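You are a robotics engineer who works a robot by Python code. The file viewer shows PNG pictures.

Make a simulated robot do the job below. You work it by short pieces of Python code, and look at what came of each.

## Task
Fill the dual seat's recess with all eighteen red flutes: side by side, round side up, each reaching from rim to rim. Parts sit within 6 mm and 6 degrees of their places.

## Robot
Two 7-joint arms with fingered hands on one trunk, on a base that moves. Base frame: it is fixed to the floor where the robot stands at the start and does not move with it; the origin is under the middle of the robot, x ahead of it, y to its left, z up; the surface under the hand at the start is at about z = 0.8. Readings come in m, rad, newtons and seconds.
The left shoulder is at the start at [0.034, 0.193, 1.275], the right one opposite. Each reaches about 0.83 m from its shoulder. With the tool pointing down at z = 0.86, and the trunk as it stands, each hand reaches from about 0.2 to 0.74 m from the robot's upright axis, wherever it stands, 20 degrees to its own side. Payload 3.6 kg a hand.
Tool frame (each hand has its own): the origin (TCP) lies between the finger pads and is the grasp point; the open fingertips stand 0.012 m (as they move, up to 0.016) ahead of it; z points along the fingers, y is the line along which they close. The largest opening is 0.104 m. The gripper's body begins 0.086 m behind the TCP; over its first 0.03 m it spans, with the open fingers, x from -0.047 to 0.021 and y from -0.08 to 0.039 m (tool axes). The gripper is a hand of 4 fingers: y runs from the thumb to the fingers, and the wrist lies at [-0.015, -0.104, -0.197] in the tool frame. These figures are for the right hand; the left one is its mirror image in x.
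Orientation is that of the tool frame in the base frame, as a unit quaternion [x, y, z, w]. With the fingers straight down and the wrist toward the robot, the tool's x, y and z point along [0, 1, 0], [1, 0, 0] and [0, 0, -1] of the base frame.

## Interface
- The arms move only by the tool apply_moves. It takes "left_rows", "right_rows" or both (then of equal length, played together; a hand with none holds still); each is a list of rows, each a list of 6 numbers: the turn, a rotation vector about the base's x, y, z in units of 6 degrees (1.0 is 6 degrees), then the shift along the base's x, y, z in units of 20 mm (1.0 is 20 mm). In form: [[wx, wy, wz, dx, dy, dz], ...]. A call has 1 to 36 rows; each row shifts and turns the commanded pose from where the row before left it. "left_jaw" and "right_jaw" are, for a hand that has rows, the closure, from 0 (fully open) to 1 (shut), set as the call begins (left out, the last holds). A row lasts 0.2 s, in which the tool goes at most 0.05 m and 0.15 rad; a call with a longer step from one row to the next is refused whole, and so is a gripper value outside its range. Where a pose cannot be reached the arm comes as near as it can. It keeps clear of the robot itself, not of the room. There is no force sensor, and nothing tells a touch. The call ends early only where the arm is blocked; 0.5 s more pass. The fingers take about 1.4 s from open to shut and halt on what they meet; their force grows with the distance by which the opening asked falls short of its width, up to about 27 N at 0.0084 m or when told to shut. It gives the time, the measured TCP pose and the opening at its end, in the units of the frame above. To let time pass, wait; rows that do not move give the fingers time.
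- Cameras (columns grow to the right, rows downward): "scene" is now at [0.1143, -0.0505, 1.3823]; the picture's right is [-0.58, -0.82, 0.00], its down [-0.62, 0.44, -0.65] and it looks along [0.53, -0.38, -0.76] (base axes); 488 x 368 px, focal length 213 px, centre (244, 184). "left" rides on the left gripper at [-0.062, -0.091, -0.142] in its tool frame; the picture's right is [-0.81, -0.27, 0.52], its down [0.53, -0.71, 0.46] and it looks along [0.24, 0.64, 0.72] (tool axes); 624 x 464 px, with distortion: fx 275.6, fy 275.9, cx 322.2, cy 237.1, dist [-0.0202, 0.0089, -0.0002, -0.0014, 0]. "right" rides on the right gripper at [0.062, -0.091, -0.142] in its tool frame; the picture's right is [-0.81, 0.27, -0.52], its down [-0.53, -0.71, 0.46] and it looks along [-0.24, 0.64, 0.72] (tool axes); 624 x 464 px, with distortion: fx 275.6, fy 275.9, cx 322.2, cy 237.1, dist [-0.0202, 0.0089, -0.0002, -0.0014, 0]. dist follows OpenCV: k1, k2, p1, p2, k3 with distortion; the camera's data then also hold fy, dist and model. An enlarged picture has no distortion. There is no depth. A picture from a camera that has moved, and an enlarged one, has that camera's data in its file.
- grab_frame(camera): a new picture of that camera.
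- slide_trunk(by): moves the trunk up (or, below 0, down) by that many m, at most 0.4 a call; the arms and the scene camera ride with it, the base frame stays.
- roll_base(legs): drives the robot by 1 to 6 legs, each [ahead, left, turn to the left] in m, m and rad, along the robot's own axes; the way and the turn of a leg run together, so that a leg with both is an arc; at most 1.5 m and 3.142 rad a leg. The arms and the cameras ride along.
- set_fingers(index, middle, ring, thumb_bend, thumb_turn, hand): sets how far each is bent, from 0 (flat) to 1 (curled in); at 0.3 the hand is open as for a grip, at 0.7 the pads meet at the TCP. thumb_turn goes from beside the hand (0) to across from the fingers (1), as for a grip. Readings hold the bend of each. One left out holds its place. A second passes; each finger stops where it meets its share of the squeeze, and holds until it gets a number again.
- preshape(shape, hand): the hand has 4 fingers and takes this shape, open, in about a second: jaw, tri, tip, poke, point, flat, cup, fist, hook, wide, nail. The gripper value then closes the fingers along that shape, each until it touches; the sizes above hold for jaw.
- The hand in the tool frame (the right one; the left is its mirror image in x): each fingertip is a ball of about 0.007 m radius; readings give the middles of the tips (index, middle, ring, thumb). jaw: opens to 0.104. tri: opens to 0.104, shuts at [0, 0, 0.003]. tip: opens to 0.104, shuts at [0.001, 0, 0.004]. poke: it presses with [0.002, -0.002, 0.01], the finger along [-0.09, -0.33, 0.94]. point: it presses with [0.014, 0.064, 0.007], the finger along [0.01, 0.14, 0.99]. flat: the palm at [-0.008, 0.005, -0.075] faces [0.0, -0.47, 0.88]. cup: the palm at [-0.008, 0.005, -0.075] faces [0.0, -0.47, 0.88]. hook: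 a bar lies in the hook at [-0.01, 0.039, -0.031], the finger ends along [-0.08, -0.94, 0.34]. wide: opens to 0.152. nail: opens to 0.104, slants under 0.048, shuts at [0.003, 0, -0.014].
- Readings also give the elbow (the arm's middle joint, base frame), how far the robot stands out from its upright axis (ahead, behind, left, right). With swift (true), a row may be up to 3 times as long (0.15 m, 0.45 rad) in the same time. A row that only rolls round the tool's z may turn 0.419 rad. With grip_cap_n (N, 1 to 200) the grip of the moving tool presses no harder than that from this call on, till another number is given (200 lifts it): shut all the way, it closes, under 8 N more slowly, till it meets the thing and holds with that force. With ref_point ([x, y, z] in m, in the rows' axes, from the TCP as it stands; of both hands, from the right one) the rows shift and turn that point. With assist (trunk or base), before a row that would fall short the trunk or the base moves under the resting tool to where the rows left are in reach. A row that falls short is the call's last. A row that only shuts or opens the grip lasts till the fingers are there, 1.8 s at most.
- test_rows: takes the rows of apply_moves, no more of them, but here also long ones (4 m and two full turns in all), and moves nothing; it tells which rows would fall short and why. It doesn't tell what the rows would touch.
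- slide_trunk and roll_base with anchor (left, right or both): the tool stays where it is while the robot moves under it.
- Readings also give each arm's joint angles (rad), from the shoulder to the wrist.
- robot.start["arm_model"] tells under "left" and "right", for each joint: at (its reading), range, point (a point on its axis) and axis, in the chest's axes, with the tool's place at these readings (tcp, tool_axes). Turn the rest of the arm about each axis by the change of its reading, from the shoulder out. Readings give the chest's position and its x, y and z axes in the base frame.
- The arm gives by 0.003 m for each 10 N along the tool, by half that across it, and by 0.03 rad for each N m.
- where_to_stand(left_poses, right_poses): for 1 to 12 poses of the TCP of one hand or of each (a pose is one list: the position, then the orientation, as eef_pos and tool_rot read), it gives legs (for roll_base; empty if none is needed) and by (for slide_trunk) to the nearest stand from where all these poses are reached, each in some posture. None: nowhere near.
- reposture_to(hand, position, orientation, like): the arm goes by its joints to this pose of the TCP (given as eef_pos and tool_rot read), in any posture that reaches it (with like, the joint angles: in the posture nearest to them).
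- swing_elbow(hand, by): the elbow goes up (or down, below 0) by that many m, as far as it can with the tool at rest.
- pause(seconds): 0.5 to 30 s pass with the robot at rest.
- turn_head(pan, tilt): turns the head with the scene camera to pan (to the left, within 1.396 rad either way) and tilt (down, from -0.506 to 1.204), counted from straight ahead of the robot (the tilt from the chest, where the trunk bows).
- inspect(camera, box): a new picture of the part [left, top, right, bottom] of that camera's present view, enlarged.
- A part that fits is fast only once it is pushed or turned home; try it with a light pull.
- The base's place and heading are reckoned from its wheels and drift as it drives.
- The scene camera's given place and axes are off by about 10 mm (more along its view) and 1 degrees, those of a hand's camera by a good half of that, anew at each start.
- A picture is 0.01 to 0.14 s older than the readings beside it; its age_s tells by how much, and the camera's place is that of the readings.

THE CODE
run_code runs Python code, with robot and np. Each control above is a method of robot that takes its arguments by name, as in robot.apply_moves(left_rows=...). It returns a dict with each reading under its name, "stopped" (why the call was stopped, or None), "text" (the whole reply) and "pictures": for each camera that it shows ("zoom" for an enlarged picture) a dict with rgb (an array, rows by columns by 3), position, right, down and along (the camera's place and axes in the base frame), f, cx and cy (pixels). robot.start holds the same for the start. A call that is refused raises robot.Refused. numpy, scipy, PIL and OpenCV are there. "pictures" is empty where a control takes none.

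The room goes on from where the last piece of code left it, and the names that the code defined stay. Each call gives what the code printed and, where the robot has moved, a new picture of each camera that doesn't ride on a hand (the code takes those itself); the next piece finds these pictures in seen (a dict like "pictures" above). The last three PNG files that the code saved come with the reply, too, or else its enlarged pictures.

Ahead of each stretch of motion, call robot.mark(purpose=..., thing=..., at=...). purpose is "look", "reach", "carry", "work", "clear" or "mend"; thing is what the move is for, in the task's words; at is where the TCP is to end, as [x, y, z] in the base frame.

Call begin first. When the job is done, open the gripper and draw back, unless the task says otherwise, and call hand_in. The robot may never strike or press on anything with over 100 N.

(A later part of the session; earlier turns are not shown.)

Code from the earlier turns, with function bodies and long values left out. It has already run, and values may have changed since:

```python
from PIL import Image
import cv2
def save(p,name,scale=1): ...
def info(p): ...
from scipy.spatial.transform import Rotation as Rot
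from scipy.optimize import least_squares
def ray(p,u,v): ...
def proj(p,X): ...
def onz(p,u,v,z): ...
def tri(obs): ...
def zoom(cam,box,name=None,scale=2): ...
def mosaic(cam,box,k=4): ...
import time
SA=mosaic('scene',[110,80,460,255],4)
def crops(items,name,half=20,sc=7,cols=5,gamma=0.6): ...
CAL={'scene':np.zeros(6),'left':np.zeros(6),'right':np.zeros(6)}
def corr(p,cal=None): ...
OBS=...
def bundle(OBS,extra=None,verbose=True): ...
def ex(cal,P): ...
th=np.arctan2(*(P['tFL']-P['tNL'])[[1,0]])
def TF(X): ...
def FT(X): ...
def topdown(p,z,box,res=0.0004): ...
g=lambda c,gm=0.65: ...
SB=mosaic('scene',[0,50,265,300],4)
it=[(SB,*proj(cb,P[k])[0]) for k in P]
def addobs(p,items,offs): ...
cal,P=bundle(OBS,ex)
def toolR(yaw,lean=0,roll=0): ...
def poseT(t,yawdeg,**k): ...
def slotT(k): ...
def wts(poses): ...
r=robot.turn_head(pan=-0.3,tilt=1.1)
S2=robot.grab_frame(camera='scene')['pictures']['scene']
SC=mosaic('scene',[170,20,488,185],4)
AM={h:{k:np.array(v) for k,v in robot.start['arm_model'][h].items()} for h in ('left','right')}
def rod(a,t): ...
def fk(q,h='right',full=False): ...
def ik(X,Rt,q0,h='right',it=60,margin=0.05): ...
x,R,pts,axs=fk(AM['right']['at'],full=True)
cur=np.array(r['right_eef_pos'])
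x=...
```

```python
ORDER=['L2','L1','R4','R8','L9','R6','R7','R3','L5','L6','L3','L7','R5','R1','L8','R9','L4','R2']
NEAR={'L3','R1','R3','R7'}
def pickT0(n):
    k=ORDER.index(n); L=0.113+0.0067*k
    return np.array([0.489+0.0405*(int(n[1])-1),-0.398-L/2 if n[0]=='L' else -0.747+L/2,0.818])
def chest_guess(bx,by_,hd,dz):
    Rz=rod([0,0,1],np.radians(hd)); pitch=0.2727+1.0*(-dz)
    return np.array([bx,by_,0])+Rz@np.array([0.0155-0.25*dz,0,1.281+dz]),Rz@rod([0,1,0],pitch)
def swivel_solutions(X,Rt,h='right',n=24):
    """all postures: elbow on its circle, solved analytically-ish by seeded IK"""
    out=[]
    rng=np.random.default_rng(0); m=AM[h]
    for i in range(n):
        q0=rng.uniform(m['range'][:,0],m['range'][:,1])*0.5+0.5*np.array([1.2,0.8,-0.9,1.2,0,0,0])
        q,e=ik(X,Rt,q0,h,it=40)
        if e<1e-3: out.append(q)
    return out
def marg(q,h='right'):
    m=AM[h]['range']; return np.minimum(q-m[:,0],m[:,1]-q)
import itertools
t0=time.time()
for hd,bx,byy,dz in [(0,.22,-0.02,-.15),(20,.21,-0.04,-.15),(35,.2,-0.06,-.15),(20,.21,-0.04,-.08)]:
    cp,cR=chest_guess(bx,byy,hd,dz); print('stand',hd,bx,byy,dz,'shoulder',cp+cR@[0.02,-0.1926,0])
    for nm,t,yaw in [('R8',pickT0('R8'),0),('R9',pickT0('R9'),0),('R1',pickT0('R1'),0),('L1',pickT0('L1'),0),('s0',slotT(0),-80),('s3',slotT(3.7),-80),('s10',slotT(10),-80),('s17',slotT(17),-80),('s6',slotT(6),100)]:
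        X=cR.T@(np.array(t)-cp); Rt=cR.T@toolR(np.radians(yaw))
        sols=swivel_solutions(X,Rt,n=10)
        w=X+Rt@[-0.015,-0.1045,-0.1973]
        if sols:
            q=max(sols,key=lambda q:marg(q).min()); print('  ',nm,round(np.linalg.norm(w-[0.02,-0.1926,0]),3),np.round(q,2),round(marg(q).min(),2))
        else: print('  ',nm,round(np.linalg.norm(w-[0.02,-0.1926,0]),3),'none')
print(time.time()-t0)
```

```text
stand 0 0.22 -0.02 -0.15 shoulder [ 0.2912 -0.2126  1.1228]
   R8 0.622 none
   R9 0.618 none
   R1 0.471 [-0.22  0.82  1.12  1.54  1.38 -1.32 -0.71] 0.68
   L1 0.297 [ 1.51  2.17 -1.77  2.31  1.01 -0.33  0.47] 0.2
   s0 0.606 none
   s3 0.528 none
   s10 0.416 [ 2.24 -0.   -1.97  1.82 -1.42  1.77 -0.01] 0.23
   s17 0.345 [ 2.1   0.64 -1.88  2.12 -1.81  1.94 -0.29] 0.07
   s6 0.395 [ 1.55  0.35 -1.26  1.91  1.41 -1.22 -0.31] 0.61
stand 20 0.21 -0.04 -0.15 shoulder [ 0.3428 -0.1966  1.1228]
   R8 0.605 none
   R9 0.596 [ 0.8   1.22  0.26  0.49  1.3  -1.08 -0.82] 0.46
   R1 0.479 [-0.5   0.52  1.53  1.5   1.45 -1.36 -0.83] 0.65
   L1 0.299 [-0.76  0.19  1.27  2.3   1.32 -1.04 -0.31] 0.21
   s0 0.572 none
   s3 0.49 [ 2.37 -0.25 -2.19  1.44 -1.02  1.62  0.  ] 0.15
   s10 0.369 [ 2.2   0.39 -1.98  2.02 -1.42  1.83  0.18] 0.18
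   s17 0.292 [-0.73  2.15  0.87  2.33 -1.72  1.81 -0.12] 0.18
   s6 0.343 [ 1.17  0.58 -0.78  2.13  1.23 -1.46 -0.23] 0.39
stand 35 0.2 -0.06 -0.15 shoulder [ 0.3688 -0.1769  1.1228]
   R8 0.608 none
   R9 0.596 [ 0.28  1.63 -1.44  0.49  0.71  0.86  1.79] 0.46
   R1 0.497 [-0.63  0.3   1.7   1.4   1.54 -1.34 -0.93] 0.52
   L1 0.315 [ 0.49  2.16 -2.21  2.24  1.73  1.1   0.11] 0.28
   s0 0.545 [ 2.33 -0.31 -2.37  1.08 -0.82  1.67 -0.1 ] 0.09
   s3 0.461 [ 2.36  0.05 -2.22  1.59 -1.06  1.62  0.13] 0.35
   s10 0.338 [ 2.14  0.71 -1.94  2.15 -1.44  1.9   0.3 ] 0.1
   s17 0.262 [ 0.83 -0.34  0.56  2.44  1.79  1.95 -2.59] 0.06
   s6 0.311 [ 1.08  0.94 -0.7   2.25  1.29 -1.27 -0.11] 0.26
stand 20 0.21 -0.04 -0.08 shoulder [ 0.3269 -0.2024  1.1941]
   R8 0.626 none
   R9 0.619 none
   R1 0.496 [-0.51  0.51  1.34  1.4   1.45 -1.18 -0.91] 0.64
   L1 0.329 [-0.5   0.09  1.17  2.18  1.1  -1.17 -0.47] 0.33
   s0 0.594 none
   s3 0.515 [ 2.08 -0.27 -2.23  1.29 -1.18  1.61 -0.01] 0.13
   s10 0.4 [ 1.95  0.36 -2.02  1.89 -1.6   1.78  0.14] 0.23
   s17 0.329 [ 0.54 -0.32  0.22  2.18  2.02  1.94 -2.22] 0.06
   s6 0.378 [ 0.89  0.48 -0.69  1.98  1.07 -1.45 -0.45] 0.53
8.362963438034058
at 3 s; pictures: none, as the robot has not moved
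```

```python
x,R,pts,axs=fk(np.zeros(7),full=True); print(np.round(axs,3)); print(np.round(pts,4)); print(x,R)
Z0={h:fk(np.zeros(7),h,True) for h in AM}
def dec3(Rm,a1,a2,a3):
    """Rm = rod(a1,q1) rod(a2,q2) rod(a3,q3); both solutions"""
    v=Rm@a3
    # a1.(rod(a2,q2)a3) = a1.v
    A_=a1@a3-(a1@a2)*(a2@a3); B_=a1@np.cross(a2,a3); C_=a1@v-(a1@a2)*(a2@a3)
    n=np.hypot(A_,B_); out=[]
    ph=np.arctan2(B_,A_); d=np.arccos(np.clip(C_/n,-1,1))
    def ang(a,p,q):
        p=p-a*(a@p); q=q-a*(a@q); return np.arctan2(a@np.cross(p,q),p@q)
    for q2 in (ph+d,ph-d):
        q2=(q2+np.pi)%(2*np.pi)-np.pi
        R2=rod(a2,q2); q1=ang(a1,R2@a3,v)
        R3=(rod(a1,q1)@R2).T@Rm; q3=ang(a3,a2,R3@a2)
        out.append((q1,q2,q3))
    return out
def allik(X,Rt,h='right',n=36):
    x0,R0_,p0,a0=Z0[h]; S=p0[1]; wt=R0_.T@(p0[5]-x0); W=X+Rt@wt; d=np.linalg.norm(W-S)
    l1=np.linalg.norm(p0[3]-S); l2=np.linalg.norm(p0[5]-p0[3])
    if d>=l1+l2: return [],d
    q4=np.pi-np.arccos((l1*l1+l2*l2-d*d)/(2*l1*l2)); R4=rod(a0[3],q4)
    w0=p0[3]-S+R4@(p0[5]-p0[3]); u=(W-S)/d
    Rb=Rot.align_vectors([u],[w0/np.linalg.norm(w0)])[0].as_matrix()
    rg=AM[h]['range']; out=[]
    for ps in np.linspace(-np.pi,np.pi,n,endpoint=False):
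        Rs=rod(u,ps)@Rb; Rw=(Rs@R4).T@Rt@R0_.T
        for s_ in dec3(Rs,*a0[:3]):
            if not all(rg[i,0]<s_[i]<rg[i,1] for i in range(3)): continue
            for w_ in dec3(Rw,*a0[4:]):
                q=np.r_[s_,q4,w_]
                if (marg(q,h)>0).all(): out.append((q,S+Rs@(p0[3]-S)))
    return out,d
def evalstand(hd,bx,byy,dz,items):
    cp,cR=chest_guess(bx,byy,hd,dz); print('stand',hd,bx,byy,dz,'shoulder',cp+cR@[0.02,-0.1926,0])
    for nm,t,yaw,roll in items:
        X=cR.T@(np.array(t)-cp); Rt=cR.T@toolR(np.radians(yaw),roll=np.radians(roll))
        sols,d=allik(X,Rt)
        sols=[s_ for s_ in sols if s_[0][2]<0.3 and s_[0][0]>-0.3]
        if sols:
            q,e=max(sols,key=lambda s_:marg(s_[0]).min()); print('  ',nm,round(d,3),np.round(q,2),round(marg(q).min(),2),'elbow',np.round(cp+cR@e,2),len(sols))
        else: print('  ',nm,round(d,3),'none')
print(toolR(0,roll=np.radians(20))@[-0.015,-0.1045,-0.1973])
def its(ro): return [('R8',pickT0('R8'),0,ro),('R9',pickT0('R9'),0,ro),('R4',pickT0('R4'),0,ro),('L1',pickT0('L1'),0,ro),('s0',slotT(0),-80,ro),('s3',slotT(3.7),-80,ro),('s10',slotT(10),-80,ro),('s17',slotT(17),-80,ro),('s6',slotT(6),100,ro)]
for st in [(0,.23,-0.04,-.15),(20,.23,-0.08,-.15),(-15,.25,0.0,-.15)]: evalstand(*st,its(20))
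```

```text
[[ 0. -1.  0.]
 [-1.  0. -0.]
 [ 0.  0. -1.]
 [-0. -1. -0.]
 [-0.  0. -1.]
 [-0. -1. -0.]
 [-0.  0. -1.]]
[[ 0.02   -0.1246  0.    ]
 [ 0.02   -0.1926  0.    ]
 [ 0.02   -0.1926 -0.0936]
 [ 0.0491 -0.1926 -0.312 ]
 [ 0.0198 -0.1926 -0.4042]
 [ 0.0198 -0.1926 -0.6   ]
 [ 0.0198 -0.1925 -0.655 ]]
[-0.0155 -0.1775 -0.8205] [[ 0.0002  0.7985 -0.6019]
 [ 1.     -0.      0.0002]
 [ 0.0002 -0.6019 -0.7985]]
[-0.0307 -0.015   0.2211]
stand 0 0.23 -0.04 -0.15 shoulder [ 0.3012 -0.2326  1.1228]
   R8 0.645 none
   R9 0.646 none
   R4 0.55 [ 1.5   1.42 -1.3   0.85  1.84 -1.12 -0.65] 0.81 elbow [ 0.37 -0.54  1.09] 18
   L1 0.299 [ 0.37  2.13 -0.87  2.11  1.6  -0.26  0.33] 0.41 elbow [ 0.33 -0.51  1.27] 24
   s0 0.558 none
   s3 0.483 [ 1.85 -0.37 -1.54  1.28 -1.75  1.9  -0.1 ] 0.03 elbow [ 0.58 -0.09  1.08] 3
   s10 0.38 [ 2.24  0.1  -1.94  1.78 -1.43  1.49 -0.14] 0.51 elbow [ 0.61 -0.24  1.19] 16
   s17 0.332 [ 2.34  0.67 -2.13  1.98 -1.59  1.42 -0.5 ] 0.44 elbow [ 0.55 -0.41  1.2 ] 12
   s6 0.429 [ 1.92  0.01 -1.6   1.56  1.56 -1.25 -0.21] 0.41 elbow [ 0.61 -0.21  1.1 ] 27
stand 20 0.23 -0.08 -0.15 shoulder [ 0.3628 -0.2366  1.1228]
   R8 0.601 [ 1.74  1.26 -2.34  0.16 -0.33  1.17  2.23] 0.12 elbow [ 0.56 -0.47  1.07] 29
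   R9 0.599 [ 1.85  1.2  -2.31  0.24 -0.51  1.12  2.37] 0.2 elbow [ 0.58 -0.46  1.08] 28
   R4 0.517 [ 0.94  1.9  -1.58  1.08 -0.34  0.75  2.13] 0.66 elbow [ 0.43 -0.54  1.19] 28
   L1 0.268 [ 0.56  2.3  -1.58  2.22  1.75  0.15  0.16] 0.27 elbow [ 0.42 -0.48  1.31] 20
   s0 0.537 none
   s3 0.455 [ 2.11 -0.09 -1.82  1.43 -1.39  1.63  0.09] 0.31 elbow [ 0.63 -0.08  1.15] 10
   s10 0.337 [ 2.28  0.39 -2.02  1.96 -1.41  1.47  0.07] 0.54 elbow [ 0.67 -0.23  1.2 ] 9
   s17 0.272 [ 2.33  1.11 -2.1   2.21 -1.68  1.58 -0.32] 0.31 elbow [ 0.6  -0.43  1.16] 10
   s6 0.388 [ 1.94  0.33 -1.62  1.74  1.5  -1.22  0.02] 0.73 elbow [ 0.67 -0.2   1.1 ] 17
stand -15 0.25 0.0 -0.15 shoulder [ 0.269  -0.2045  1.1228]
   R8 0.687 none
   R9 0.688 none
   R4 0.59 [ 1.93  0.92 -2.08  0.41 -0.83  1.13  2.24] 0.38 elbow [ 0.41 -0.48  1.1 ] 29
   L1 0.339 [ 0.02  1.92 -0.2   1.95  1.63 -0.6   0.16] 0.56 elbow [ 0.26 -0.51  1.21] 15
   s0 0.549 none
   s3 0.479 none
   s10 0.39 [ 2.15 -0.04 -1.82  1.74 -1.54  1.58 -0.26] 0.36 elbow [ 0.58 -0.25  1.16] 18
   s17 0.36 [ 2.19  0.5  -1.93  1.86  1.48 -1.5   2.49] 0.5 elbow [ 0.51 -0.4   1.17] 16
   s6 0.436 [ 1.82 -0.17 -1.52  1.53  1.5  -1.36 -0.33] 0.23 elbow [ 0.58 -0.2   1.07] 24
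at 3 s; pictures: none, as the robot has not moved
```

```python
def allik(X,Rt,h='right',n=36):
    x0,R0_,p0,a0=Z0[h]; S=p0[1]; wt=R0_.T@(p0[5]-x0); W=X+Rt@wt; d=np.linalg.norm(W-S)
    u1=p0[3]-S; u2=p0[5]-p0[3]; l1=np.linalg.norm(u1); l2=np.linalg.norm(u2)
    if d>=l1+l2: return [],d
    q4=np.pi-np.arccos((l1*l1+l2*l2-d*d)/(2*l1*l2))+np.arccos(u1@u2/l1/l2); R4=rod(a0[3],q4)
    w0=u1+R4@u2; u=(W-S)/d; w0/=np.linalg.norm(w0)
    ax=np.cross(w0,u); Rb=rod(ax/np.linalg.norm(ax),np.arccos(w0@u))
    rg=AM[h]['range']; out=[]
    for ps in np.linspace(-np.pi,np.pi,n,endpoint=False):
        Rs=rod(u,ps)@Rb; Rw=(Rs@R4).T@Rt@R0_.T
        for s_ in dec3(Rs,*a0[:3]):
            if not all(rg[i,0]<s_[i]<rg[i,1] for i in range(3)): continue
            for w_ in dec3(Rw,*a0[4:]):
                q=np.r_[s_,q4,w_]
                if (marg(q,h)>0).all(): out.append((q,S+Rs@u1))
    return out,d
def evalstand(hd,bx,byy,dz,items):
    cp,cR=chest_guess(bx,byy,hd,dz); print('stand',hd,bx,byy,dz,'shoulder',cp+cR@[0.02,-0.1926,0])
    for nm,t,yaw,roll in items:
        X=cR.T@(np.array(t)-cp); Rt=cR.T@toolR(np.radians(yaw),roll=np.radians(roll))
        sols,d=allik(X,Rt)
        sols=[s_ for s_ in sols if s_[0][2]<0.3 and s_[0][0]>-0.3 and s_[0][5]<0]
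        if sols:
            q,e=max(sols,key=lambda s_:marg(s_[0]).min()); print('  ',nm,round(d,3),np.round(q,2),round(marg(q).min(),2),'elbow',np.round(cp+cR@e,2),len(sols))
        else: print('  ',nm,round(d,3),'none')
S2c=corr(S2)
print('post',TF(onz(S2c,378/2.5,470/2.5,0)),'bucket',TF(onz(S2c,190/2.5,560/2.5,0)))
for ro in (0,20):
  for st in [(0,.23,0.15,-.1),(0,.23,0.22,-.1),(20,.23,0.12,-.1)]:
    evalstand(*st,[('L2',pickT0('L2'),0,ro),('s0',slotT(0),-80,ro),('s3',slotT(3.7),-80,ro)])
```

```text
post [0.6997 0.7569 0.    ] bucket [0.3988 1.1682 0.    ]
stand 0 0.23 0.15 -0.1 shoulder [ 0.2891 -0.0426  1.1737]
   L2 0.475 [-0.04  1.98 -0.93  1.52 -2.07 -0.52 -2.31] 0.58 elbow [ 0.35 -0.34  1.26] 12
   s0 0.467 none
   s3 0.404 none
stand 0 0.23 0.22 -0.1 shoulder [0.2891 0.0274 1.1737]
   L2 0.539 [-0.22  1.85 -0.75  1.12 -2.41 -0.68 -1.95] 0.45 elbow [ 0.34 -0.28  1.22] 8
   s0 0.412 [ 1.96 -0.06 -1.93  1.83  1.59 -1.86 -2.99] 0.01 elbow [0.6  0.07 1.17] 3
   s3 0.358 none
stand 20 0.23 0.12 -0.1 shoulder [ 0.3514 -0.0408  1.1737]
   L2 0.463 [ 0.9   2.04 -2.05  1.59 -2.01 -0.62 -2.46] 0.52 elbow [ 0.38 -0.34  1.27] 10
   s0 0.435 [ 2.    0.01 -1.97  1.72  1.76 -1.78 -2.85] 0.15 elbow [0.64 0.09 1.18] 5
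   s3 0.364 [ 2.02  0.3  -2.02  2.04  1.66 -1.77 -2.81] 0.19 elbow [ 0.66 -0.    1.19] 6
stand 0 0.23 0.15 -0.1 shoulder [ 0.2891 -0.0426  1.1737]
   L2 0.494 [ 1.11  1.72 -1.36  1.41  1.97 -0.72 -0.47] 0.84 elbow [ 0.28 -0.36  1.19] 8
   s0 0.413 [ 2.59 -0.4  -2.36  1.83  2.22 -0.85  3.  ] 0.0 elbow [0.52 0.1  1.33] 1
   s3 0.36 none
stand 0 0.23 0.22 -0.1 shoulder [0.2891 0.0274 1.1737]
   L2 0.556 [-0.13  1.44  0.2   0.99  1.85 -1.02 -0.73] 0.95 elbow [ 0.3  -0.28  1.13] 4
   s0 0.364 [ 2.68 -0.32 -2.49  2.04  2.17 -0.67  2.99] 0.02 elbow [0.52 0.14 1.35] 1
   s3 0.324 [ 1.51  0.57 -1.41  2.2   1.17 -2.01  2.96] 0.0 elbow [ 0.54 -0.12  1.06] 1
stand 20 0.23 0.12 -0.1 shoulder [ 0.3514 -0.0408  1.1737]
   L2 0.473 [ 0.26  2.01 -1.55  1.53 -2.32 -0.52 -1.94] 0.54 elbow [ 0.46 -0.31  1.28] 16
   s0 0.375 [ 2.05  0.25 -1.95  2.    1.61 -1.49 -2.82] 0.18 elbow [0.66 0.02 1.19] 8
   s3 0.313 [ 2.22  0.5  -2.17  2.25  1.56 -1.34 -2.87] 0.13 elbow [ 0.66 -0.07  1.24] 8
at 3 s; pictures: none, as the robot has not moved
```

```python
def evalstand(hd,bx,byy,dz,items,sg=1):
    cp,cR=chest_guess(bx,byy,hd,dz); print('stand',hd,bx,byy,dz,'shoulder',cp+cR@[0.02,-0.1926,0])
    for nm,t,yaw,roll in items:
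        X=cR.T@(np.array(t)-cp); Rt=cR.T@toolR(np.radians(yaw),roll=np.radians(roll))
        sols,d=allik(X,Rt)
        sols=[s_ for s_ in sols if s_[0][2]<0.3 and s_[0][0]>-0.3 and s_[0][5]*sg>0]
        if sols:
            q,e=max(sols,key=lambda s_:marg(s_[0]).min()); print('  ',nm,roll,round(d,3),np.round(q,2),round(marg(q).min(),2),'elbow',np.round(cp+cR@e,2),len(sols))
        else: print('  ',nm,roll,round(d,3),'none')
for st in [(0,.2,0.2,-.08),(15,.2,0.15,-.08),(30,.2,0.1,-.08),(15,.2,0.15,0)]:
    evalstand(*st,[(n,t,y,ro) for ro in (0,15) for n,t,y in [('L2',pickT0('L2'),0),('s0',slotT(0),-80),('s4',slotT(4.7),-80)]])
for st in [(15,.24,-0.17,-.08),(30,.24,-0.15,-.08)]:
    evalstand(*st,[(n,t,y,ro) for ro in (0,15) for n,t,y in [('R8',pickT0('R8'),0),('R9',pickT0('R9'),0),('R2',pickT0('R2'),0),('L5',pickT0('L5'),0),('s8',slotT(8.7),-80),('s12',slotT(12.7),-80),('s17',slotT(17),-80)]])
```

```text
stand 0 0.2 0.2 -0.08 shoulder [0.2543 0.0074 1.1941]
   L2 0 0.537 [ 1.08  1.64 -1.54  1.14 -0.23  0.51  1.78] 0.93 elbow [ 0.26 -0.31  1.19] 4
   s0 0 0.454 [ 1.99 -0.16 -2.05  1.63 -1.52  1.73  0.01] 0.24 elbow [0.56 0.08 1.2 ] 6
   s4 0 0.391 [ 2.07  0.19 -2.15  1.93 -1.65  1.65 -0.03] 0.36 elbow [ 0.56 -0.03  1.22] 6
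   L2 15 0.551 [ 0.81  1.54 -1.04  1.03 -0.97  0.76  2.36] 0.65 elbow [ 0.28 -0.3   1.17] 5
   s0 15 0.417 [ 2.01  0.04 -2.    1.81 -1.58  1.52  0.01] 0.44 elbow [0.57 0.02 1.21] 9
   s4 15 0.367 [ 2.08  0.4  -2.11  2.03 -1.7   1.46 -0.12] 0.45 elbow [ 0.55 -0.09  1.23] 7
stand 15 0.2 0.15 -0.08 shoulder [ 0.3023 -0.022   1.1941]
   L2 0 0.497 [ 0.43  1.87 -1.61  1.4   1.15  0.64  0.81] 0.7 elbow [ 0.38 -0.32  1.26] 16
   s0 0 0.449 [ 2.06 -0.05 -2.13  1.66 -1.37  1.63  0.13] 0.35 elbow [0.59 0.1  1.22] 7
   s4 0 0.373 [ 2.14  0.29 -2.25  2.01 -1.53  1.56  0.14] 0.31 elbow [ 0.61 -0.01  1.24] 5
   L2 15 0.507 [ 0.62  1.87 -1.53  1.34  0.16  0.44  1.69] 0.69 elbow [ 0.37 -0.32  1.26] 15
   s0 15 0.407 [ 2.08  0.15 -2.09  1.86 -1.48  1.43  0.16] 0.48 elbow [0.61 0.04 1.23] 9
   s4 15 0.341 [ 2.02  0.59 -2.06  2.14 -1.71  1.54  0.07] 0.38 elbow [ 0.61 -0.1   1.21] 7
stand 30 0.2 0.1 -0.08 shoulder [ 0.3433 -0.0397  1.1941]
   L2 0 0.473 [ 0.08  1.81 -1.86  1.53  1.72  1.1   0.58] 0.71 elbow [ 0.5  -0.31  1.24] 11
   s0 0 0.443 [ 2.03  0.13 -2.12  1.68 -1.34  1.66  0.24] 0.35 elbow [0.62 0.1  1.21] 6
   s4 0 0.358 [ 2.1   0.49 -2.23  2.07 -1.51  1.61  0.29] 0.34 elbow [ 0.65 -0.01  1.23] 5
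   L2 15 0.478 [ 0.03  1.89 -1.7   1.51  1.41  0.79  0.85] 0.67 elbow [ 0.51 -0.29  1.26] 12
   s0 15 0.397 [ 2.05  0.34 -2.06  1.9  -1.49  1.47  0.28] 0.5 elbow [0.64 0.04 1.22] 7
   s4 15 0.321 [ 2.12  0.72 -2.2   2.22 -1.66  1.45  0.24] 0.3 elbow [ 0.65 -0.08  1.23] 6
stand 15 0.2 0.15 0 shoulder [ 0.2834 -0.027   1.2756]
   L2 0 0.533 [-0.21  1.63 -1.05  1.17  1.22  0.62  0.77] 0.94 elbow [ 0.37 -0.33  1.26] 9
   s0 0 0.492 [ 1.7  -0.05 -2.1   1.43 -1.62  1.68  0.05] 0.33 elbow [0.57 0.09 1.22] 6
   s4 0 0.423 [ 1.75  0.32 -2.16  1.78 -1.77  1.64  0.07] 0.37 elbow [ 0.59 -0.02  1.23] 6
   L2 15 0.54 [ 0.32  1.62 -1.33  1.11  0.22  0.42  1.63] 0.94 elbow [ 0.37 -0.33  1.26] 6
   s0 15 0.45 [ 1.71  0.16 -2.04  1.65 -1.72  1.49  0.08] 0.52 elbow [0.59 0.03 1.22] 9
   s4 15 0.391 [ 1.74  0.54 -2.1   1.93 -1.88  1.46  0.01] 0.47 elbow [ 0.59 -0.09  1.23] 9
stand 15 0.24 -0.17 -0.08 shoulder [ 0.3423 -0.342   1.1941]
   R8 0 0.513 [-0.08  1.67 -0.38  1.3  -0.72  0.21  2.56] 0.44 elbow [ 0.45 -0.63  1.2 ] 2
   R9 0 0.514 none
   R2 0 0.364 [-0.24  2.07 -1.23  2.04  1.92  0.93  0.1 ] 0.47 elbow [ 0.49 -0.6   1.29] 9
   L5 0 0.312 [ 2.16  1.91 -2.46  2.25 -2.75  0.74 -1.97] 0.11 elbow [ 0.34 -0.65  1.15] 3
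   s8 0 0.526 [ 1.9  -0.29 -1.99  1.21 -1.44  1.82 -0.  ] 0.11 elbow [ 0.59 -0.16  1.18] 4
   s12 0 0.45 [ 2.08 -0.02 -2.16  1.65 -1.37  1.62  0.09] 0.38 elbow [ 0.63 -0.23  1.23] 6
   s17 0 0.383 [ 2.14  0.3  -2.26  1.96 -1.53  1.56  0.09] 0.31 elbow [ 0.65 -0.33  1.24] 6
   R8 15 0.543 [ 0.41  1.07  0.21  1.09 -2.04  1.2   2.87] 0.13 elbow [ 0.45 -0.6   1.05] 7
   R9 15 0.548 [ 0.67  0.93  0.17  1.05 -2.27  1.29  2.88] 0.12 elbow [ 0.49 -0.56  1.03] 4
   R2 15 0.372 [ 0.97  2.07 -1.73  2.01 -2.09  0.11 -2.46] 0.5 elbow [ 0.34 -0.64  1.29] 8
   L5 15 0.341 [ 0.13  1.82 -0.59  2.14 -2.38  0.58 -1.81] 0.38 elbow [ 0.46 -0.63  1.25] 6
   s8 15 0.481 [ 1.94 -0.08 -1.94  1.49 -1.49  1.59  0.08] 0.32 elbow [ 0.63 -0.21  1.19] 8
   s12 15 0.41 [ 1.98  0.24 -1.98  1.84 -1.58  1.55  0.11] 0.45 elbow [ 0.65 -0.31  1.2 ] 8
   s17 15 0.353 [ 2.03  0.59 -2.07  2.09 -1.71  1.53  0.02] 0.43 elbow [ 0.65 -0.42  1.21] 7
stand 30 0.24 -0.15 -0.08 shoulder [ 0.3833 -0.2897  1.1941]
   R8 0 0.527 [ 0.57  1.79 -1.56  1.21  0.93  0.42  1.23] 0.77 elbow [ 0.53 -0.56  1.23] 14
   R9 0 0.521 [ 0.86  1.77 -1.58  1.25  0.32  0.22  1.71] 0.8 elbow [ 0.53 -0.57  1.22] 13
   R2 0 0.403 [ 0.14  1.88 -1.9   1.87  1.82  1.14  0.27] 0.64 elbow [ 0.54 -0.55  1.26] 8
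   L5 0 0.318 [-0.25  2.11 -1.07  2.23  2.37  0.91 -0.06] 0.29 elbow [ 0.6  -0.49  1.3 ] 8
   s8 0 0.463 [ 2.1   0.01 -2.21  1.58 -1.23  1.58  0.18] 0.36 elbow [ 0.64 -0.12  1.23] 6
   s12 0 0.386 [ 2.04  0.39 -2.13  1.95 -1.47  1.67  0.28] 0.34 elbow [ 0.69 -0.22  1.21] 6
   s17 0 0.322 [ 2.1   0.75 -2.26  2.21 -1.66  1.67  0.23] 0.3 elbow [ 0.69 -0.34  1.22] 4
   R8 15 0.552 [ 0.11  1.76 -1.06  1.02  0.11  0.52  2.07] 0.81 elbow [ 0.56 -0.55  1.22] 12
   R9 15 0.551 [-0.18  1.77 -0.66  1.03 -0.13  0.48  2.32] 0.68 elbow [ 0.57 -0.54  1.22] 9
   R2 15 0.404 [-0.19  1.98 -1.57  1.87  1.72  0.87  0.48] 0.59 elbow [ 0.58 -0.52  1.28] 10
   L5 15 0.34 [-0.16  2.18 -1.01  2.14  2.41  0.45 -0.01] 0.37 elbow [ 0.6  -0.48  1.32] 11
   s8 15 0.417 [ 2.01  0.28 -2.02  1.81 -1.48  1.51  0.27] 0.5 elbow [ 0.68 -0.19  1.21] 8
   s12 15 0.346 [ 2.04  0.61 -2.08  2.12 -1.62  1.51  0.27] 0.4 elbow [ 0.7  -0.29  1.21] 7
   s17 15 0.294 [ 2.15  0.99 -2.26  2.32 -1.79  1.51  0.11] 0.19 elbow [ 0.67 -0.41  1.22] 5
at 3 s; pictures: none, as the robot has not moved
```

```python
from scipy.spatial.transform import Slerp
ST={}
def upd(r):
    ST.update({k:v for k,v in r.items() if k not in('pictures','text')})
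    if r.get('stopped'): print('STOPPED:',r['stopped'])
    return r
upd(r)
def pose(h='right'): return np.array(ST[h+'_eef_pos']),Rot.from_quat(ST[h+'_tool_rot']).as_matrix()
def rows_through(start,wps,step=0.04,rstep=0.13,ease=True):
    """rows along waypoints (X,R[,step]); even pace within a leg"""
    X,R=start; rows=[]
    for i,w in enumerate(wps):
        X1,R1=np.array(w[0],float),w[1]; st=w[2] if len(w)>2 else step
        rv=Rot.from_matrix(R1@R.T).as_rotvec(); d=X1-X
        n=max(1,int(np.ceil(max(np.linalg.norm(d)/st,np.linalg.norm(rv)/rstep)-1e-6)))
        fr=np.ones(n)
        if ease and n>=4:
            if i==0: fr=np.r_[0.5,fr]
            if i==len(wps)-1: fr=np.r_[fr,0.5]
        fr/=fr.sum()
        for f_ in fr: rows.append([*map(float,rv*f_/np.radians(6)),*map(float,d*f_/0.02)])
        X,R=X1,R1
    return rows
def show(h='right'):
    X,R=pose(h); print(h,'t',ST['time'],'pos',X,'y',R[:,1],'z',R[:,2],'open',ST[h+'_opening'],'q',ST[h+'_joint angles'],'elbow',ST[h+'_elbow'])
tgt=np.array([0.33,0.45,1.13])
rows=rows_through(pose('left'),[(tgt,toolR(np.radians(-55)))])
t=robot.test_rows(left_rows=rows)['text']; print(t)
if 'every row is in reach' in t:
    robot.mark(purpose='clear',thing='left hand out of the way of the seat',at=list(tgt))
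    r=upd(robot.apply_moves(left_rows=rows)); show('left')
    robot.mark(purpose='reach',thing='the flutes on the tray',at=[0.2923,-0.4224,0.98])
    upd(robot.turn_head(pan=-0.6,tilt=0.9))
    r=upd(robot.slide_trunk(by=-0.1)); print(r['text'])
    SD=mosaic('scene',[100,40,488,240],4); save(SD,'a.png')
```

```text
every row is in reach
left fingertips at the last pose, as now bent (base frame): [[0.358, 0.399, 1.127], [0.372, 0.408, 1.126], [0.387, 0.417, 1.13], [0.296, 0.498, 1.128]]
left t 6.5 pos [0.33   0.4504 1.1316] y [ 0.5739 -0.8189 -0.0013] z [ 0.0013  0.0025 -1.    ] open 0.1036 q [1.573, 1.791, -1.192, 1.731, 2.194, -1.326, -1.042] elbow [-0.0016, 0.5018, 1.2966]
time: 9.5
left_eef_pos: [0.329, 0.4501, 1.032]
left_tool_rot: [0.954, 0.301, 0.0, -0.002]
left_opening: 0.1036
left_shape: jaw
left_bend: [0.3, 0.3, 0.3, 0.3, 0.97]
left_fingertips: [[-0.0066, 0.0582, 0.0032], [0.0104, 0.0589, 0.0042], [0.0282, 0.0605, 0.0006], [0.0006, -0.0588, 0.0014]]
left_joint angles: [1.48, 1.969, -1.002, 1.822, 2.367, -1.237, -1.159]
left_elbow: [-0.0019, 0.4908, 1.231]
right_eef_pos: [0.292, -0.4222, 0.9735]
right_tool_rot: [0.708, 0.706, -0.001, 0.0]
right_opening: 0.1038
right_shape: jaw
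right_bend: [0.3, 0.3, 0.3, 0.3, 0.97]
right_fingertips: [[0.0063, 0.0572, 0.0032], [-0.0117, 0.0586, 0.0047], [-0.0285, 0.0586, 0.0005], [-0.0003, -0.0591, 0.0021]]
right_joint angles: [0.756, 2.538, -1.087, 2.41, 1.211, 0.093, 0.756]
right_elbow: [0.022, -0.3927, 1.4043]
trunk travel left (down, up): [-0.398, 0.138]
robot x, y, heading: [0.0009, -0.0006, -0.0]
stands out: [0.399, 0.26, 0.621, 0.517]
chest position: [0.0532, 0.0003, 1.1762]
chest axes: [[0.88, 0.0, -0.475], [0.0, 1.0, 0.0001], [0.475, -0.0001, 0.88]]
head pan, tilt: [-0.599, 0.901]
at 9 s; pictures: scene, a.png
```

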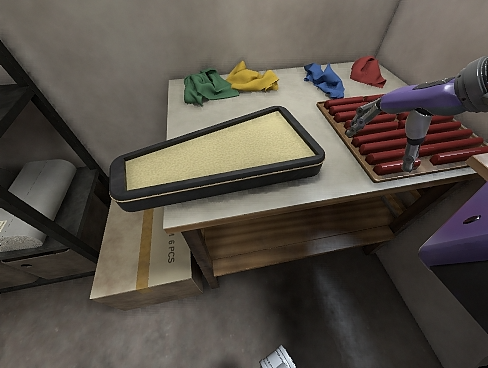

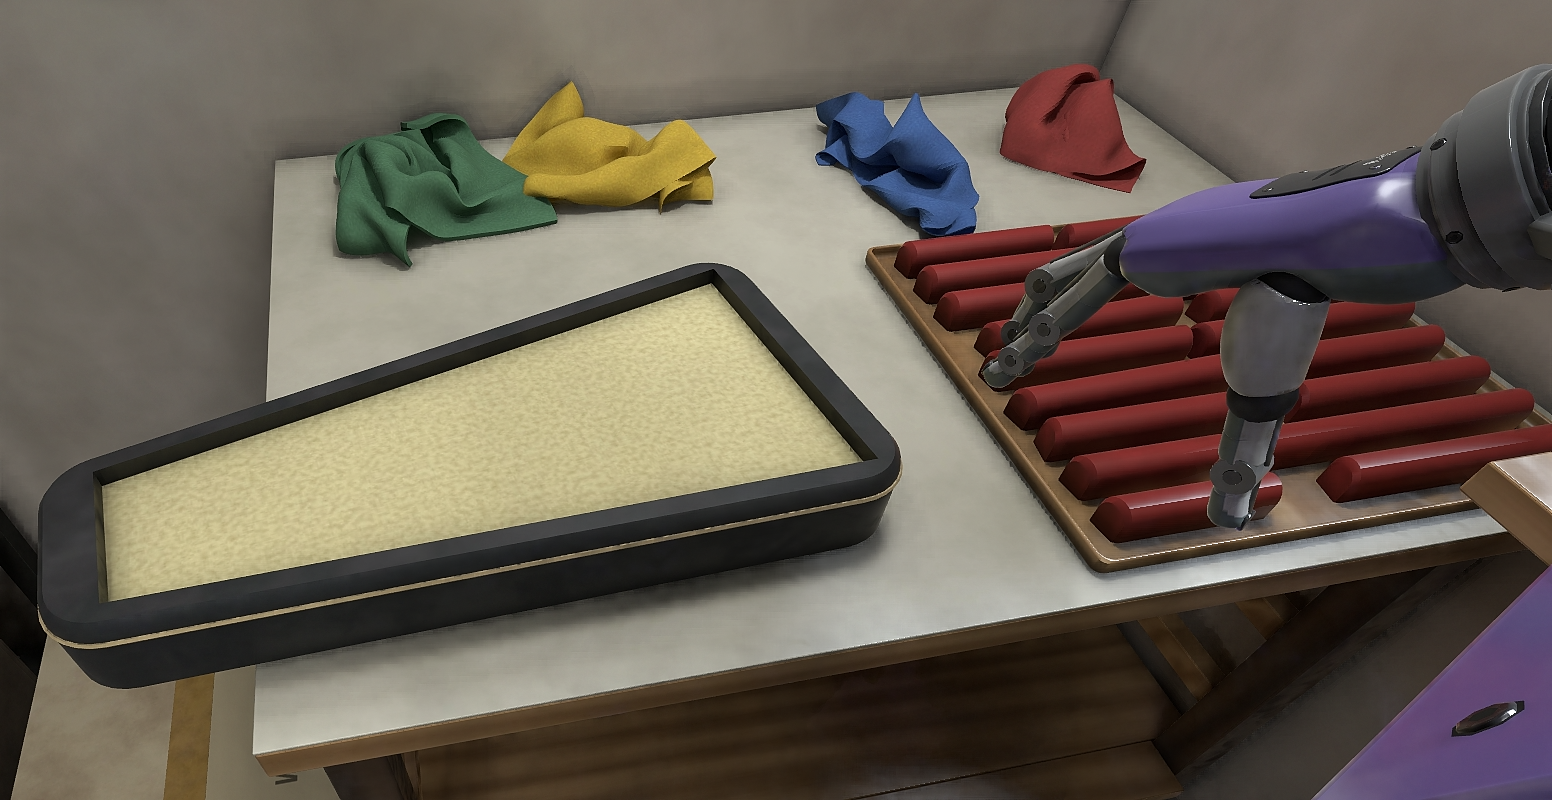

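```python
RB=mosaic('right',[0,0,420,330],3); RB2=mosaic('right',[260,290,540,464],4); LB=mosaic('left',[250,0,624,330],3)
print('shelf corner',TF(tri([(corr(SA),1203,411),(corr(SD),1488,463)])[0]),tri([(corr(SA),1203,411),(corr(SD),1488,463)])[1])
def cand(p):
    c=corr(p); out=[]
    for k in P:
        u,v=proj(c,P[k])[0]
        if (P[k]-c['position'])@c['along']>0 and 5<u<p['rgb'].shape[1]-5 and 5<v<p['rgb'].shape[0]-5: out.append((k,(p,u,v)))
    return out
cs=cand(SC)+cand(SD)+cand(RB)+cand(LB)
print([(i,k) for i,(k,_) in enumerate(cs)])
crops([c for _,c in cs],'a.png',half=16,sc=7,cols=7)
save(RB,'b.png'); save(LB,'c.png')
```

```text
shelf corner [ 0.414  -0.5242  0.918 ] [np.float64(0.00010185800792250801), np.float64(0.00010185800792257972)]
[(0, 'tFL'), (1, 'tNL'), (2, 'rNF'), (3, 'fNF'), (4, 'rNN'), (5, 'rWF'), (6, 'rWN'), (7, 'cl1'), (8, 'tFL'), (9, 'tNL'), (10, 'rNF'), (11, 'fNF'), (12, 'rNN'), (13, 'rWF'), (14, 'rWN'), (15, 'cl1'), (16, 'tFL'), (17, 'rWF'), (18, 'rWN'), (19, 'cl1'), (20, 'tNL'), (21, 'rNF'), (22, 'fNF'), (23, 'rNN'), (24, 'cl1')]
at 9 s; pictures: a.png, b.png, c.png
```

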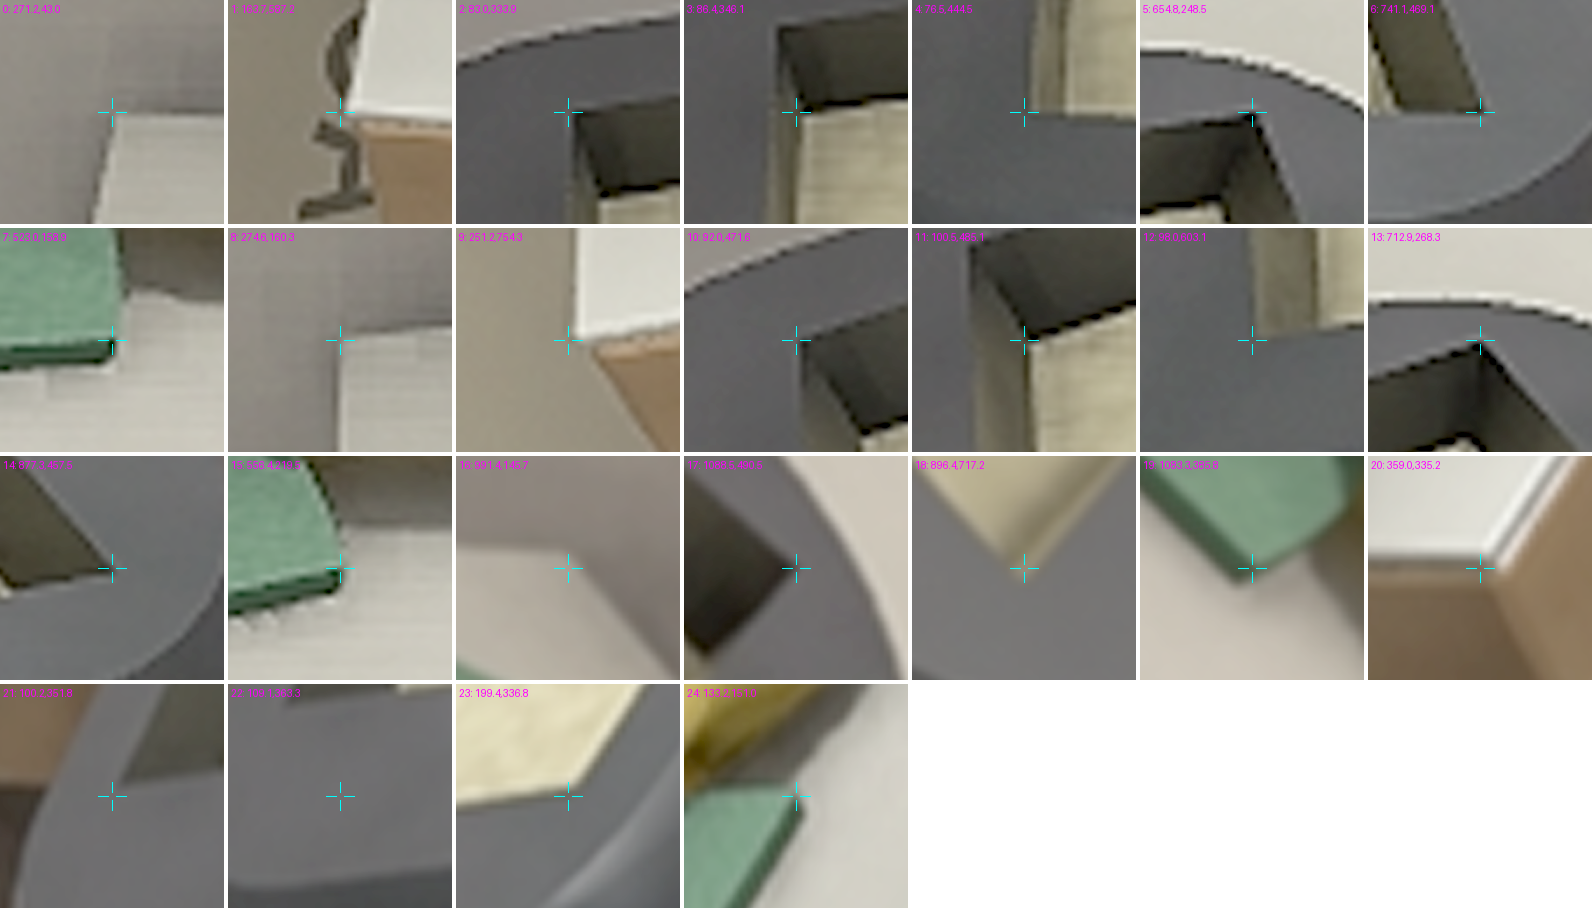

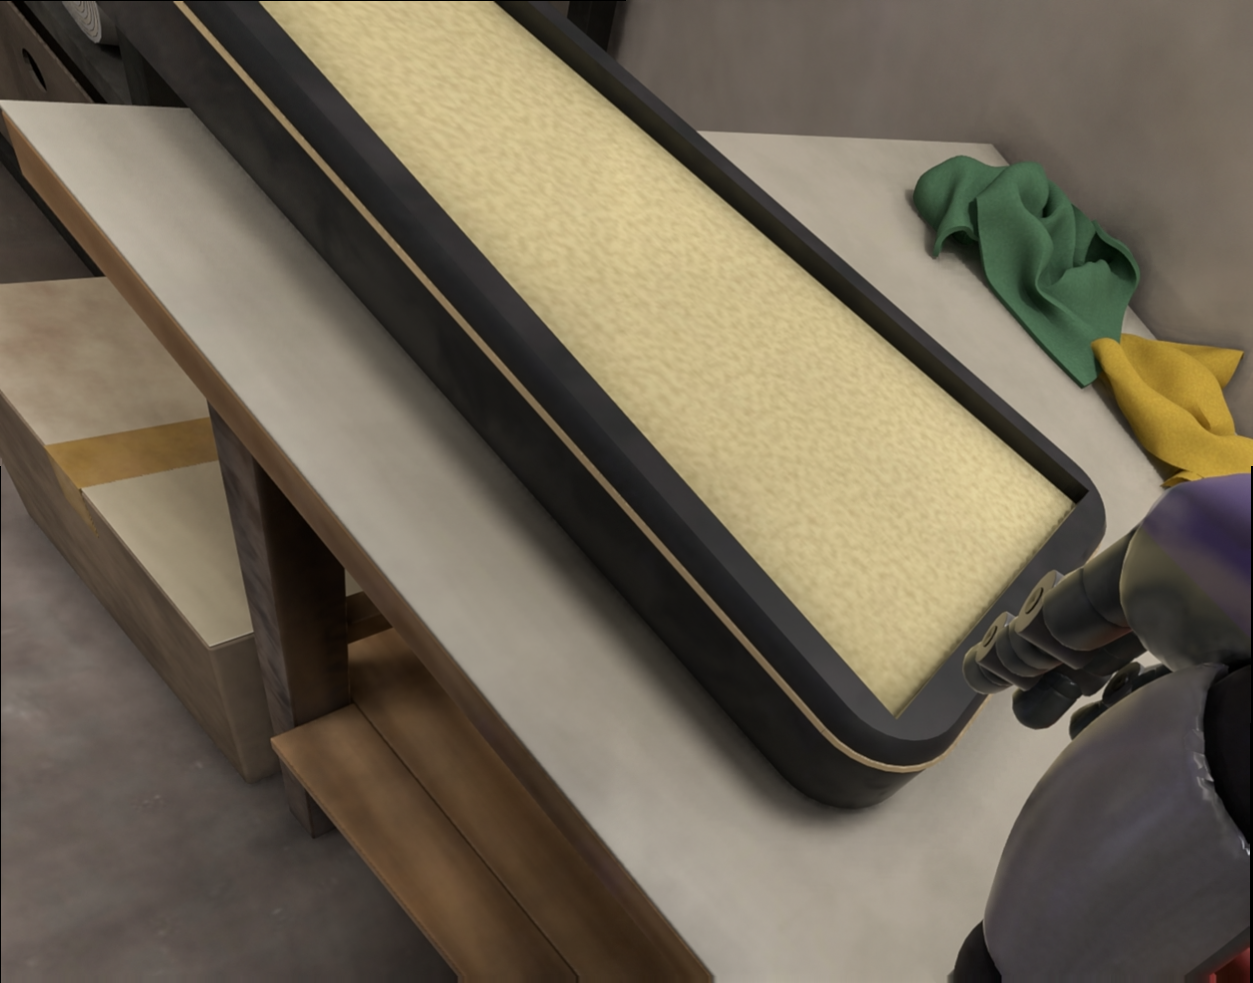

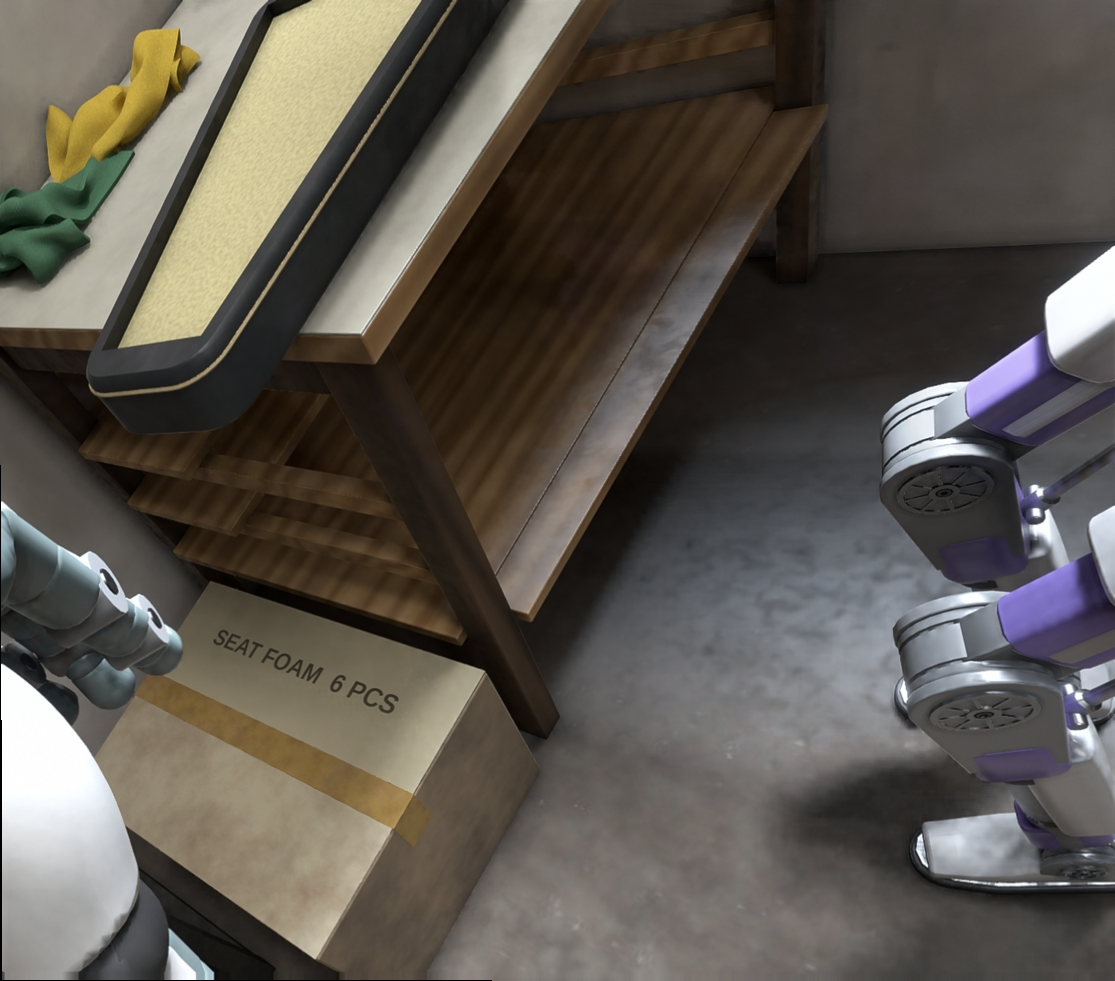

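```python
offs=[(2,1),(7,0),(3,1),(5,0),(5,2),(1,1),(1,1),(5,0),(-1,-5),(8,2),(2,-1),(3,3),(3,-4),(-1,3),(2,2),(2,-1),(0,-17),(-4,-2),(1,10),(-10,-2),(15,0),(7,-10),None,(6,-6),(0,-7)]
addobs(None,cs,offs)
def bundle(OBS,extra=None,verbose=True):
    keys=[k for k in OBS if len(OBS[k])>1]; cams=['scene','left','right']
    views=list({id(p):p for k in keys for p,_,_ in OBS[k]}.values()); vi={id(p):i for i,p in enumerate(views)}; nv=len(views)
    X0=np.array([tri([(corr(p),u,v) for p,u,v in OBS[k]])[0] for k in keys])
    def unpack(x): return {c:x[6*i:6*i+6] for i,c in enumerate(cams)},dict(zip(keys,x[18+6*nv:].reshape(-1,3))),x[18:18+6*nv].reshape(-1,6)
    def cs_(cal,nu): return [corr(p,{p['cam']:cal[p['cam']]+nu[i]}) for i,p in enumerate(views)]
    def res(x):
        cal,P,nu=unpack(x); r=[]; C=cs_(cal,nu)
        for k in keys:
            for p,u,v in OBS[k]: r+=list((proj(C[vi[id(p)]],P[k])[0]-[u,v])/p['f']*850/0.5)
        for c in cams:
            k=1 if c=='scene' else .55
            r+=list(cal[c][:3]/(0.012*k))+list(cal[c][3:]/(np.array([.006,.006,.012])*k))
        r+=list((nu/np.array([.0007]*3+[.0003]*3)).ravel())
        if extra: r+=list(extra(cal,P))
        return np.array(r)
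    sol=least_squares(res,np.r_[np.concatenate([CAL[c] for c in cams]),np.zeros(6*nv),X0.ravel()],x_scale=0.01)
    cal,P,nu=unpack(sol.x)
    if verbose:
        print('cost',sol.cost); C=cs_(cal,nu)
        sd=np.sqrt(np.diag(np.linalg.inv(sol.jac.T@sol.jac)))
        for i,c in enumerate(cams): print(c,cal[c],'sd',sd[6*i:6*i+6])
        for i,k in enumerate(keys): print(k,P[k],'sd',sd[18+6*nv+3*i:21+6*nv+3*i],np.round([np.linalg.norm(proj(C[vi[id(p)]],P[k])[0]-[u,v]) for p,u,v in OBS[k]],1))
        print(nu)
    return cal,P
def ex(cal,P): return [(P['tFL'][2]-P['tNL'][2])/.0005,(P['rNF'][2]-P['rNN'][2])/.0003,(P['rWF'][2]-P['rWN'][2])/.0003,(P['rWF'][2]-P['rNF'][2])/.0005]
cal,P=bundle(OBS,ex); CAL.update(cal)
for a,b in (('rNF','rNN'),('rWF','rWN'),('rNF','rWF'),('rNN','rWN'),('rNF','fNF')): print(a,b,np.linalg.norm(P[a]-P[b]))
th=np.arctan2(*(P['tFL']-P['tNL'])[[1,0]]); print(np.degrees(th))
cl=corr(LB); print('toe',onz(cl,910,855,0.01))
for z in (0.35,0.4,0.45,0.5): print('knee',z,onz(cl,893,645,z),onz(cl,882,440,z))
print('lower shelf corner',TF(tri([(cl,527,614),(corr(RB),272,738)])[0]))
```

```text
cost 23.865954353772278
scene [-0.0023 -0.0117 -0.0056 -0.0081  0.0037  0.0204] sd [0.0011 0.0011 0.0012 0.0008 0.0013 0.0017]
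left [-0.0062  0.0049 -0.0013  0.0015  0.0012 -0.003 ] sd [0.0012 0.0015 0.0014 0.0013 0.0012 0.0018]
right [-0.0016  0.002  -0.0094  0.0043  0.     -0.0016] sd [0.0012 0.0017 0.0013 0.0014 0.0014 0.0018]
tFL [ 1.1344 -0.2868  0.7994] sd [0.0018 0.0013 0.0022] [0.3 0.6 0.3 0.4 0.1 0.4 0.7]
tNL [ 0.468  -0.0129  0.7993] sd [0.0008 0.0008 0.0022] [0.2 0.3 0.2 0.2 0.3 0.5 0.5]
rNF [ 0.673  -0.0038  0.8629] sd [0.0008 0.0008 0.0021] [0.5 0.4 0.2 0.4 0.3 0.2 0.5]
fNF [ 0.6735 -0.0036  0.8501] sd [0.0009 0.0008 0.0022] [0.2 0.2 0.2 0.3 0.2 0.4]
rNN [0.5642 0.0207 0.8628] sd [0.0007 0.0008 0.0021] [0.4 0.2 0.2 0.2 0.3 0.5 0.3]
rWF [ 0.6299 -0.476   0.8628] sd [0.0013 0.0012 0.0022] [0.2 0.3 0.2 0.1 0.4 0.3]
rWN [ 0.4034 -0.426   0.8628] sd [0.0011 0.0011 0.0022] [0.2 0.5 0.3 0.3 0.2 0.5]
cl1 [ 0.8505 -0.4685  0.8048] sd [0.0015 0.0013 0.0023] [0.2 0.5 0.2 0.6 0.4 0.1 1.  0.3]
[[-0.      0.0001  0.0001 -0.     -0.      0.    ]
 [ 0.0006 -0.0002 -0.0003  0.0001  0.0001 -0.0001]
 [-0.0001 -0.0001  0.0001  0.      0.     -0.    ]
 [ 0.0003 -0.0002 -0.0002  0.0001  0.0001  0.    ]
 [ 0.      0.0001  0.0001  0.     -0.0001 -0.0001]
 [-0.0003 -0.     -0.     -0.0001  0.      0.    ]
 [-0.0006  0.0002  0.0002 -0.0001 -0.0001  0.0001]
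 [-0.      0.0001 -0.0001 -0.     -0.      0.    ]]
rNF rNN 0.11144961258841378
rWF rWN 0.2320141233893266
rNF rWF 0.4741971424950721
rNN rWN 0.474742863705911
rNF fNF 0.01280225906735421
-22.34736191946119
toe [0.09   0.1024 0.01  ]
knee 0.35 [0.1271 0.0186 0.35  ] [ 0.1209 -0.2207  0.35  ]
knee 0.4 [0.1328 0.0471 0.4   ] [ 0.127  -0.1776  0.4   ]
knee 0.45 [0.1386 0.0757 0.45  ] [ 0.1332 -0.1345  0.45  ]
knee 0.5 [0.1444 0.1043 0.5   ] [ 0.1393 -0.0914  0.5   ]
lower shelf corner [0.4578 0.1049 0.3007]
at 9 s; pictures: none, as the robot has not moved
```

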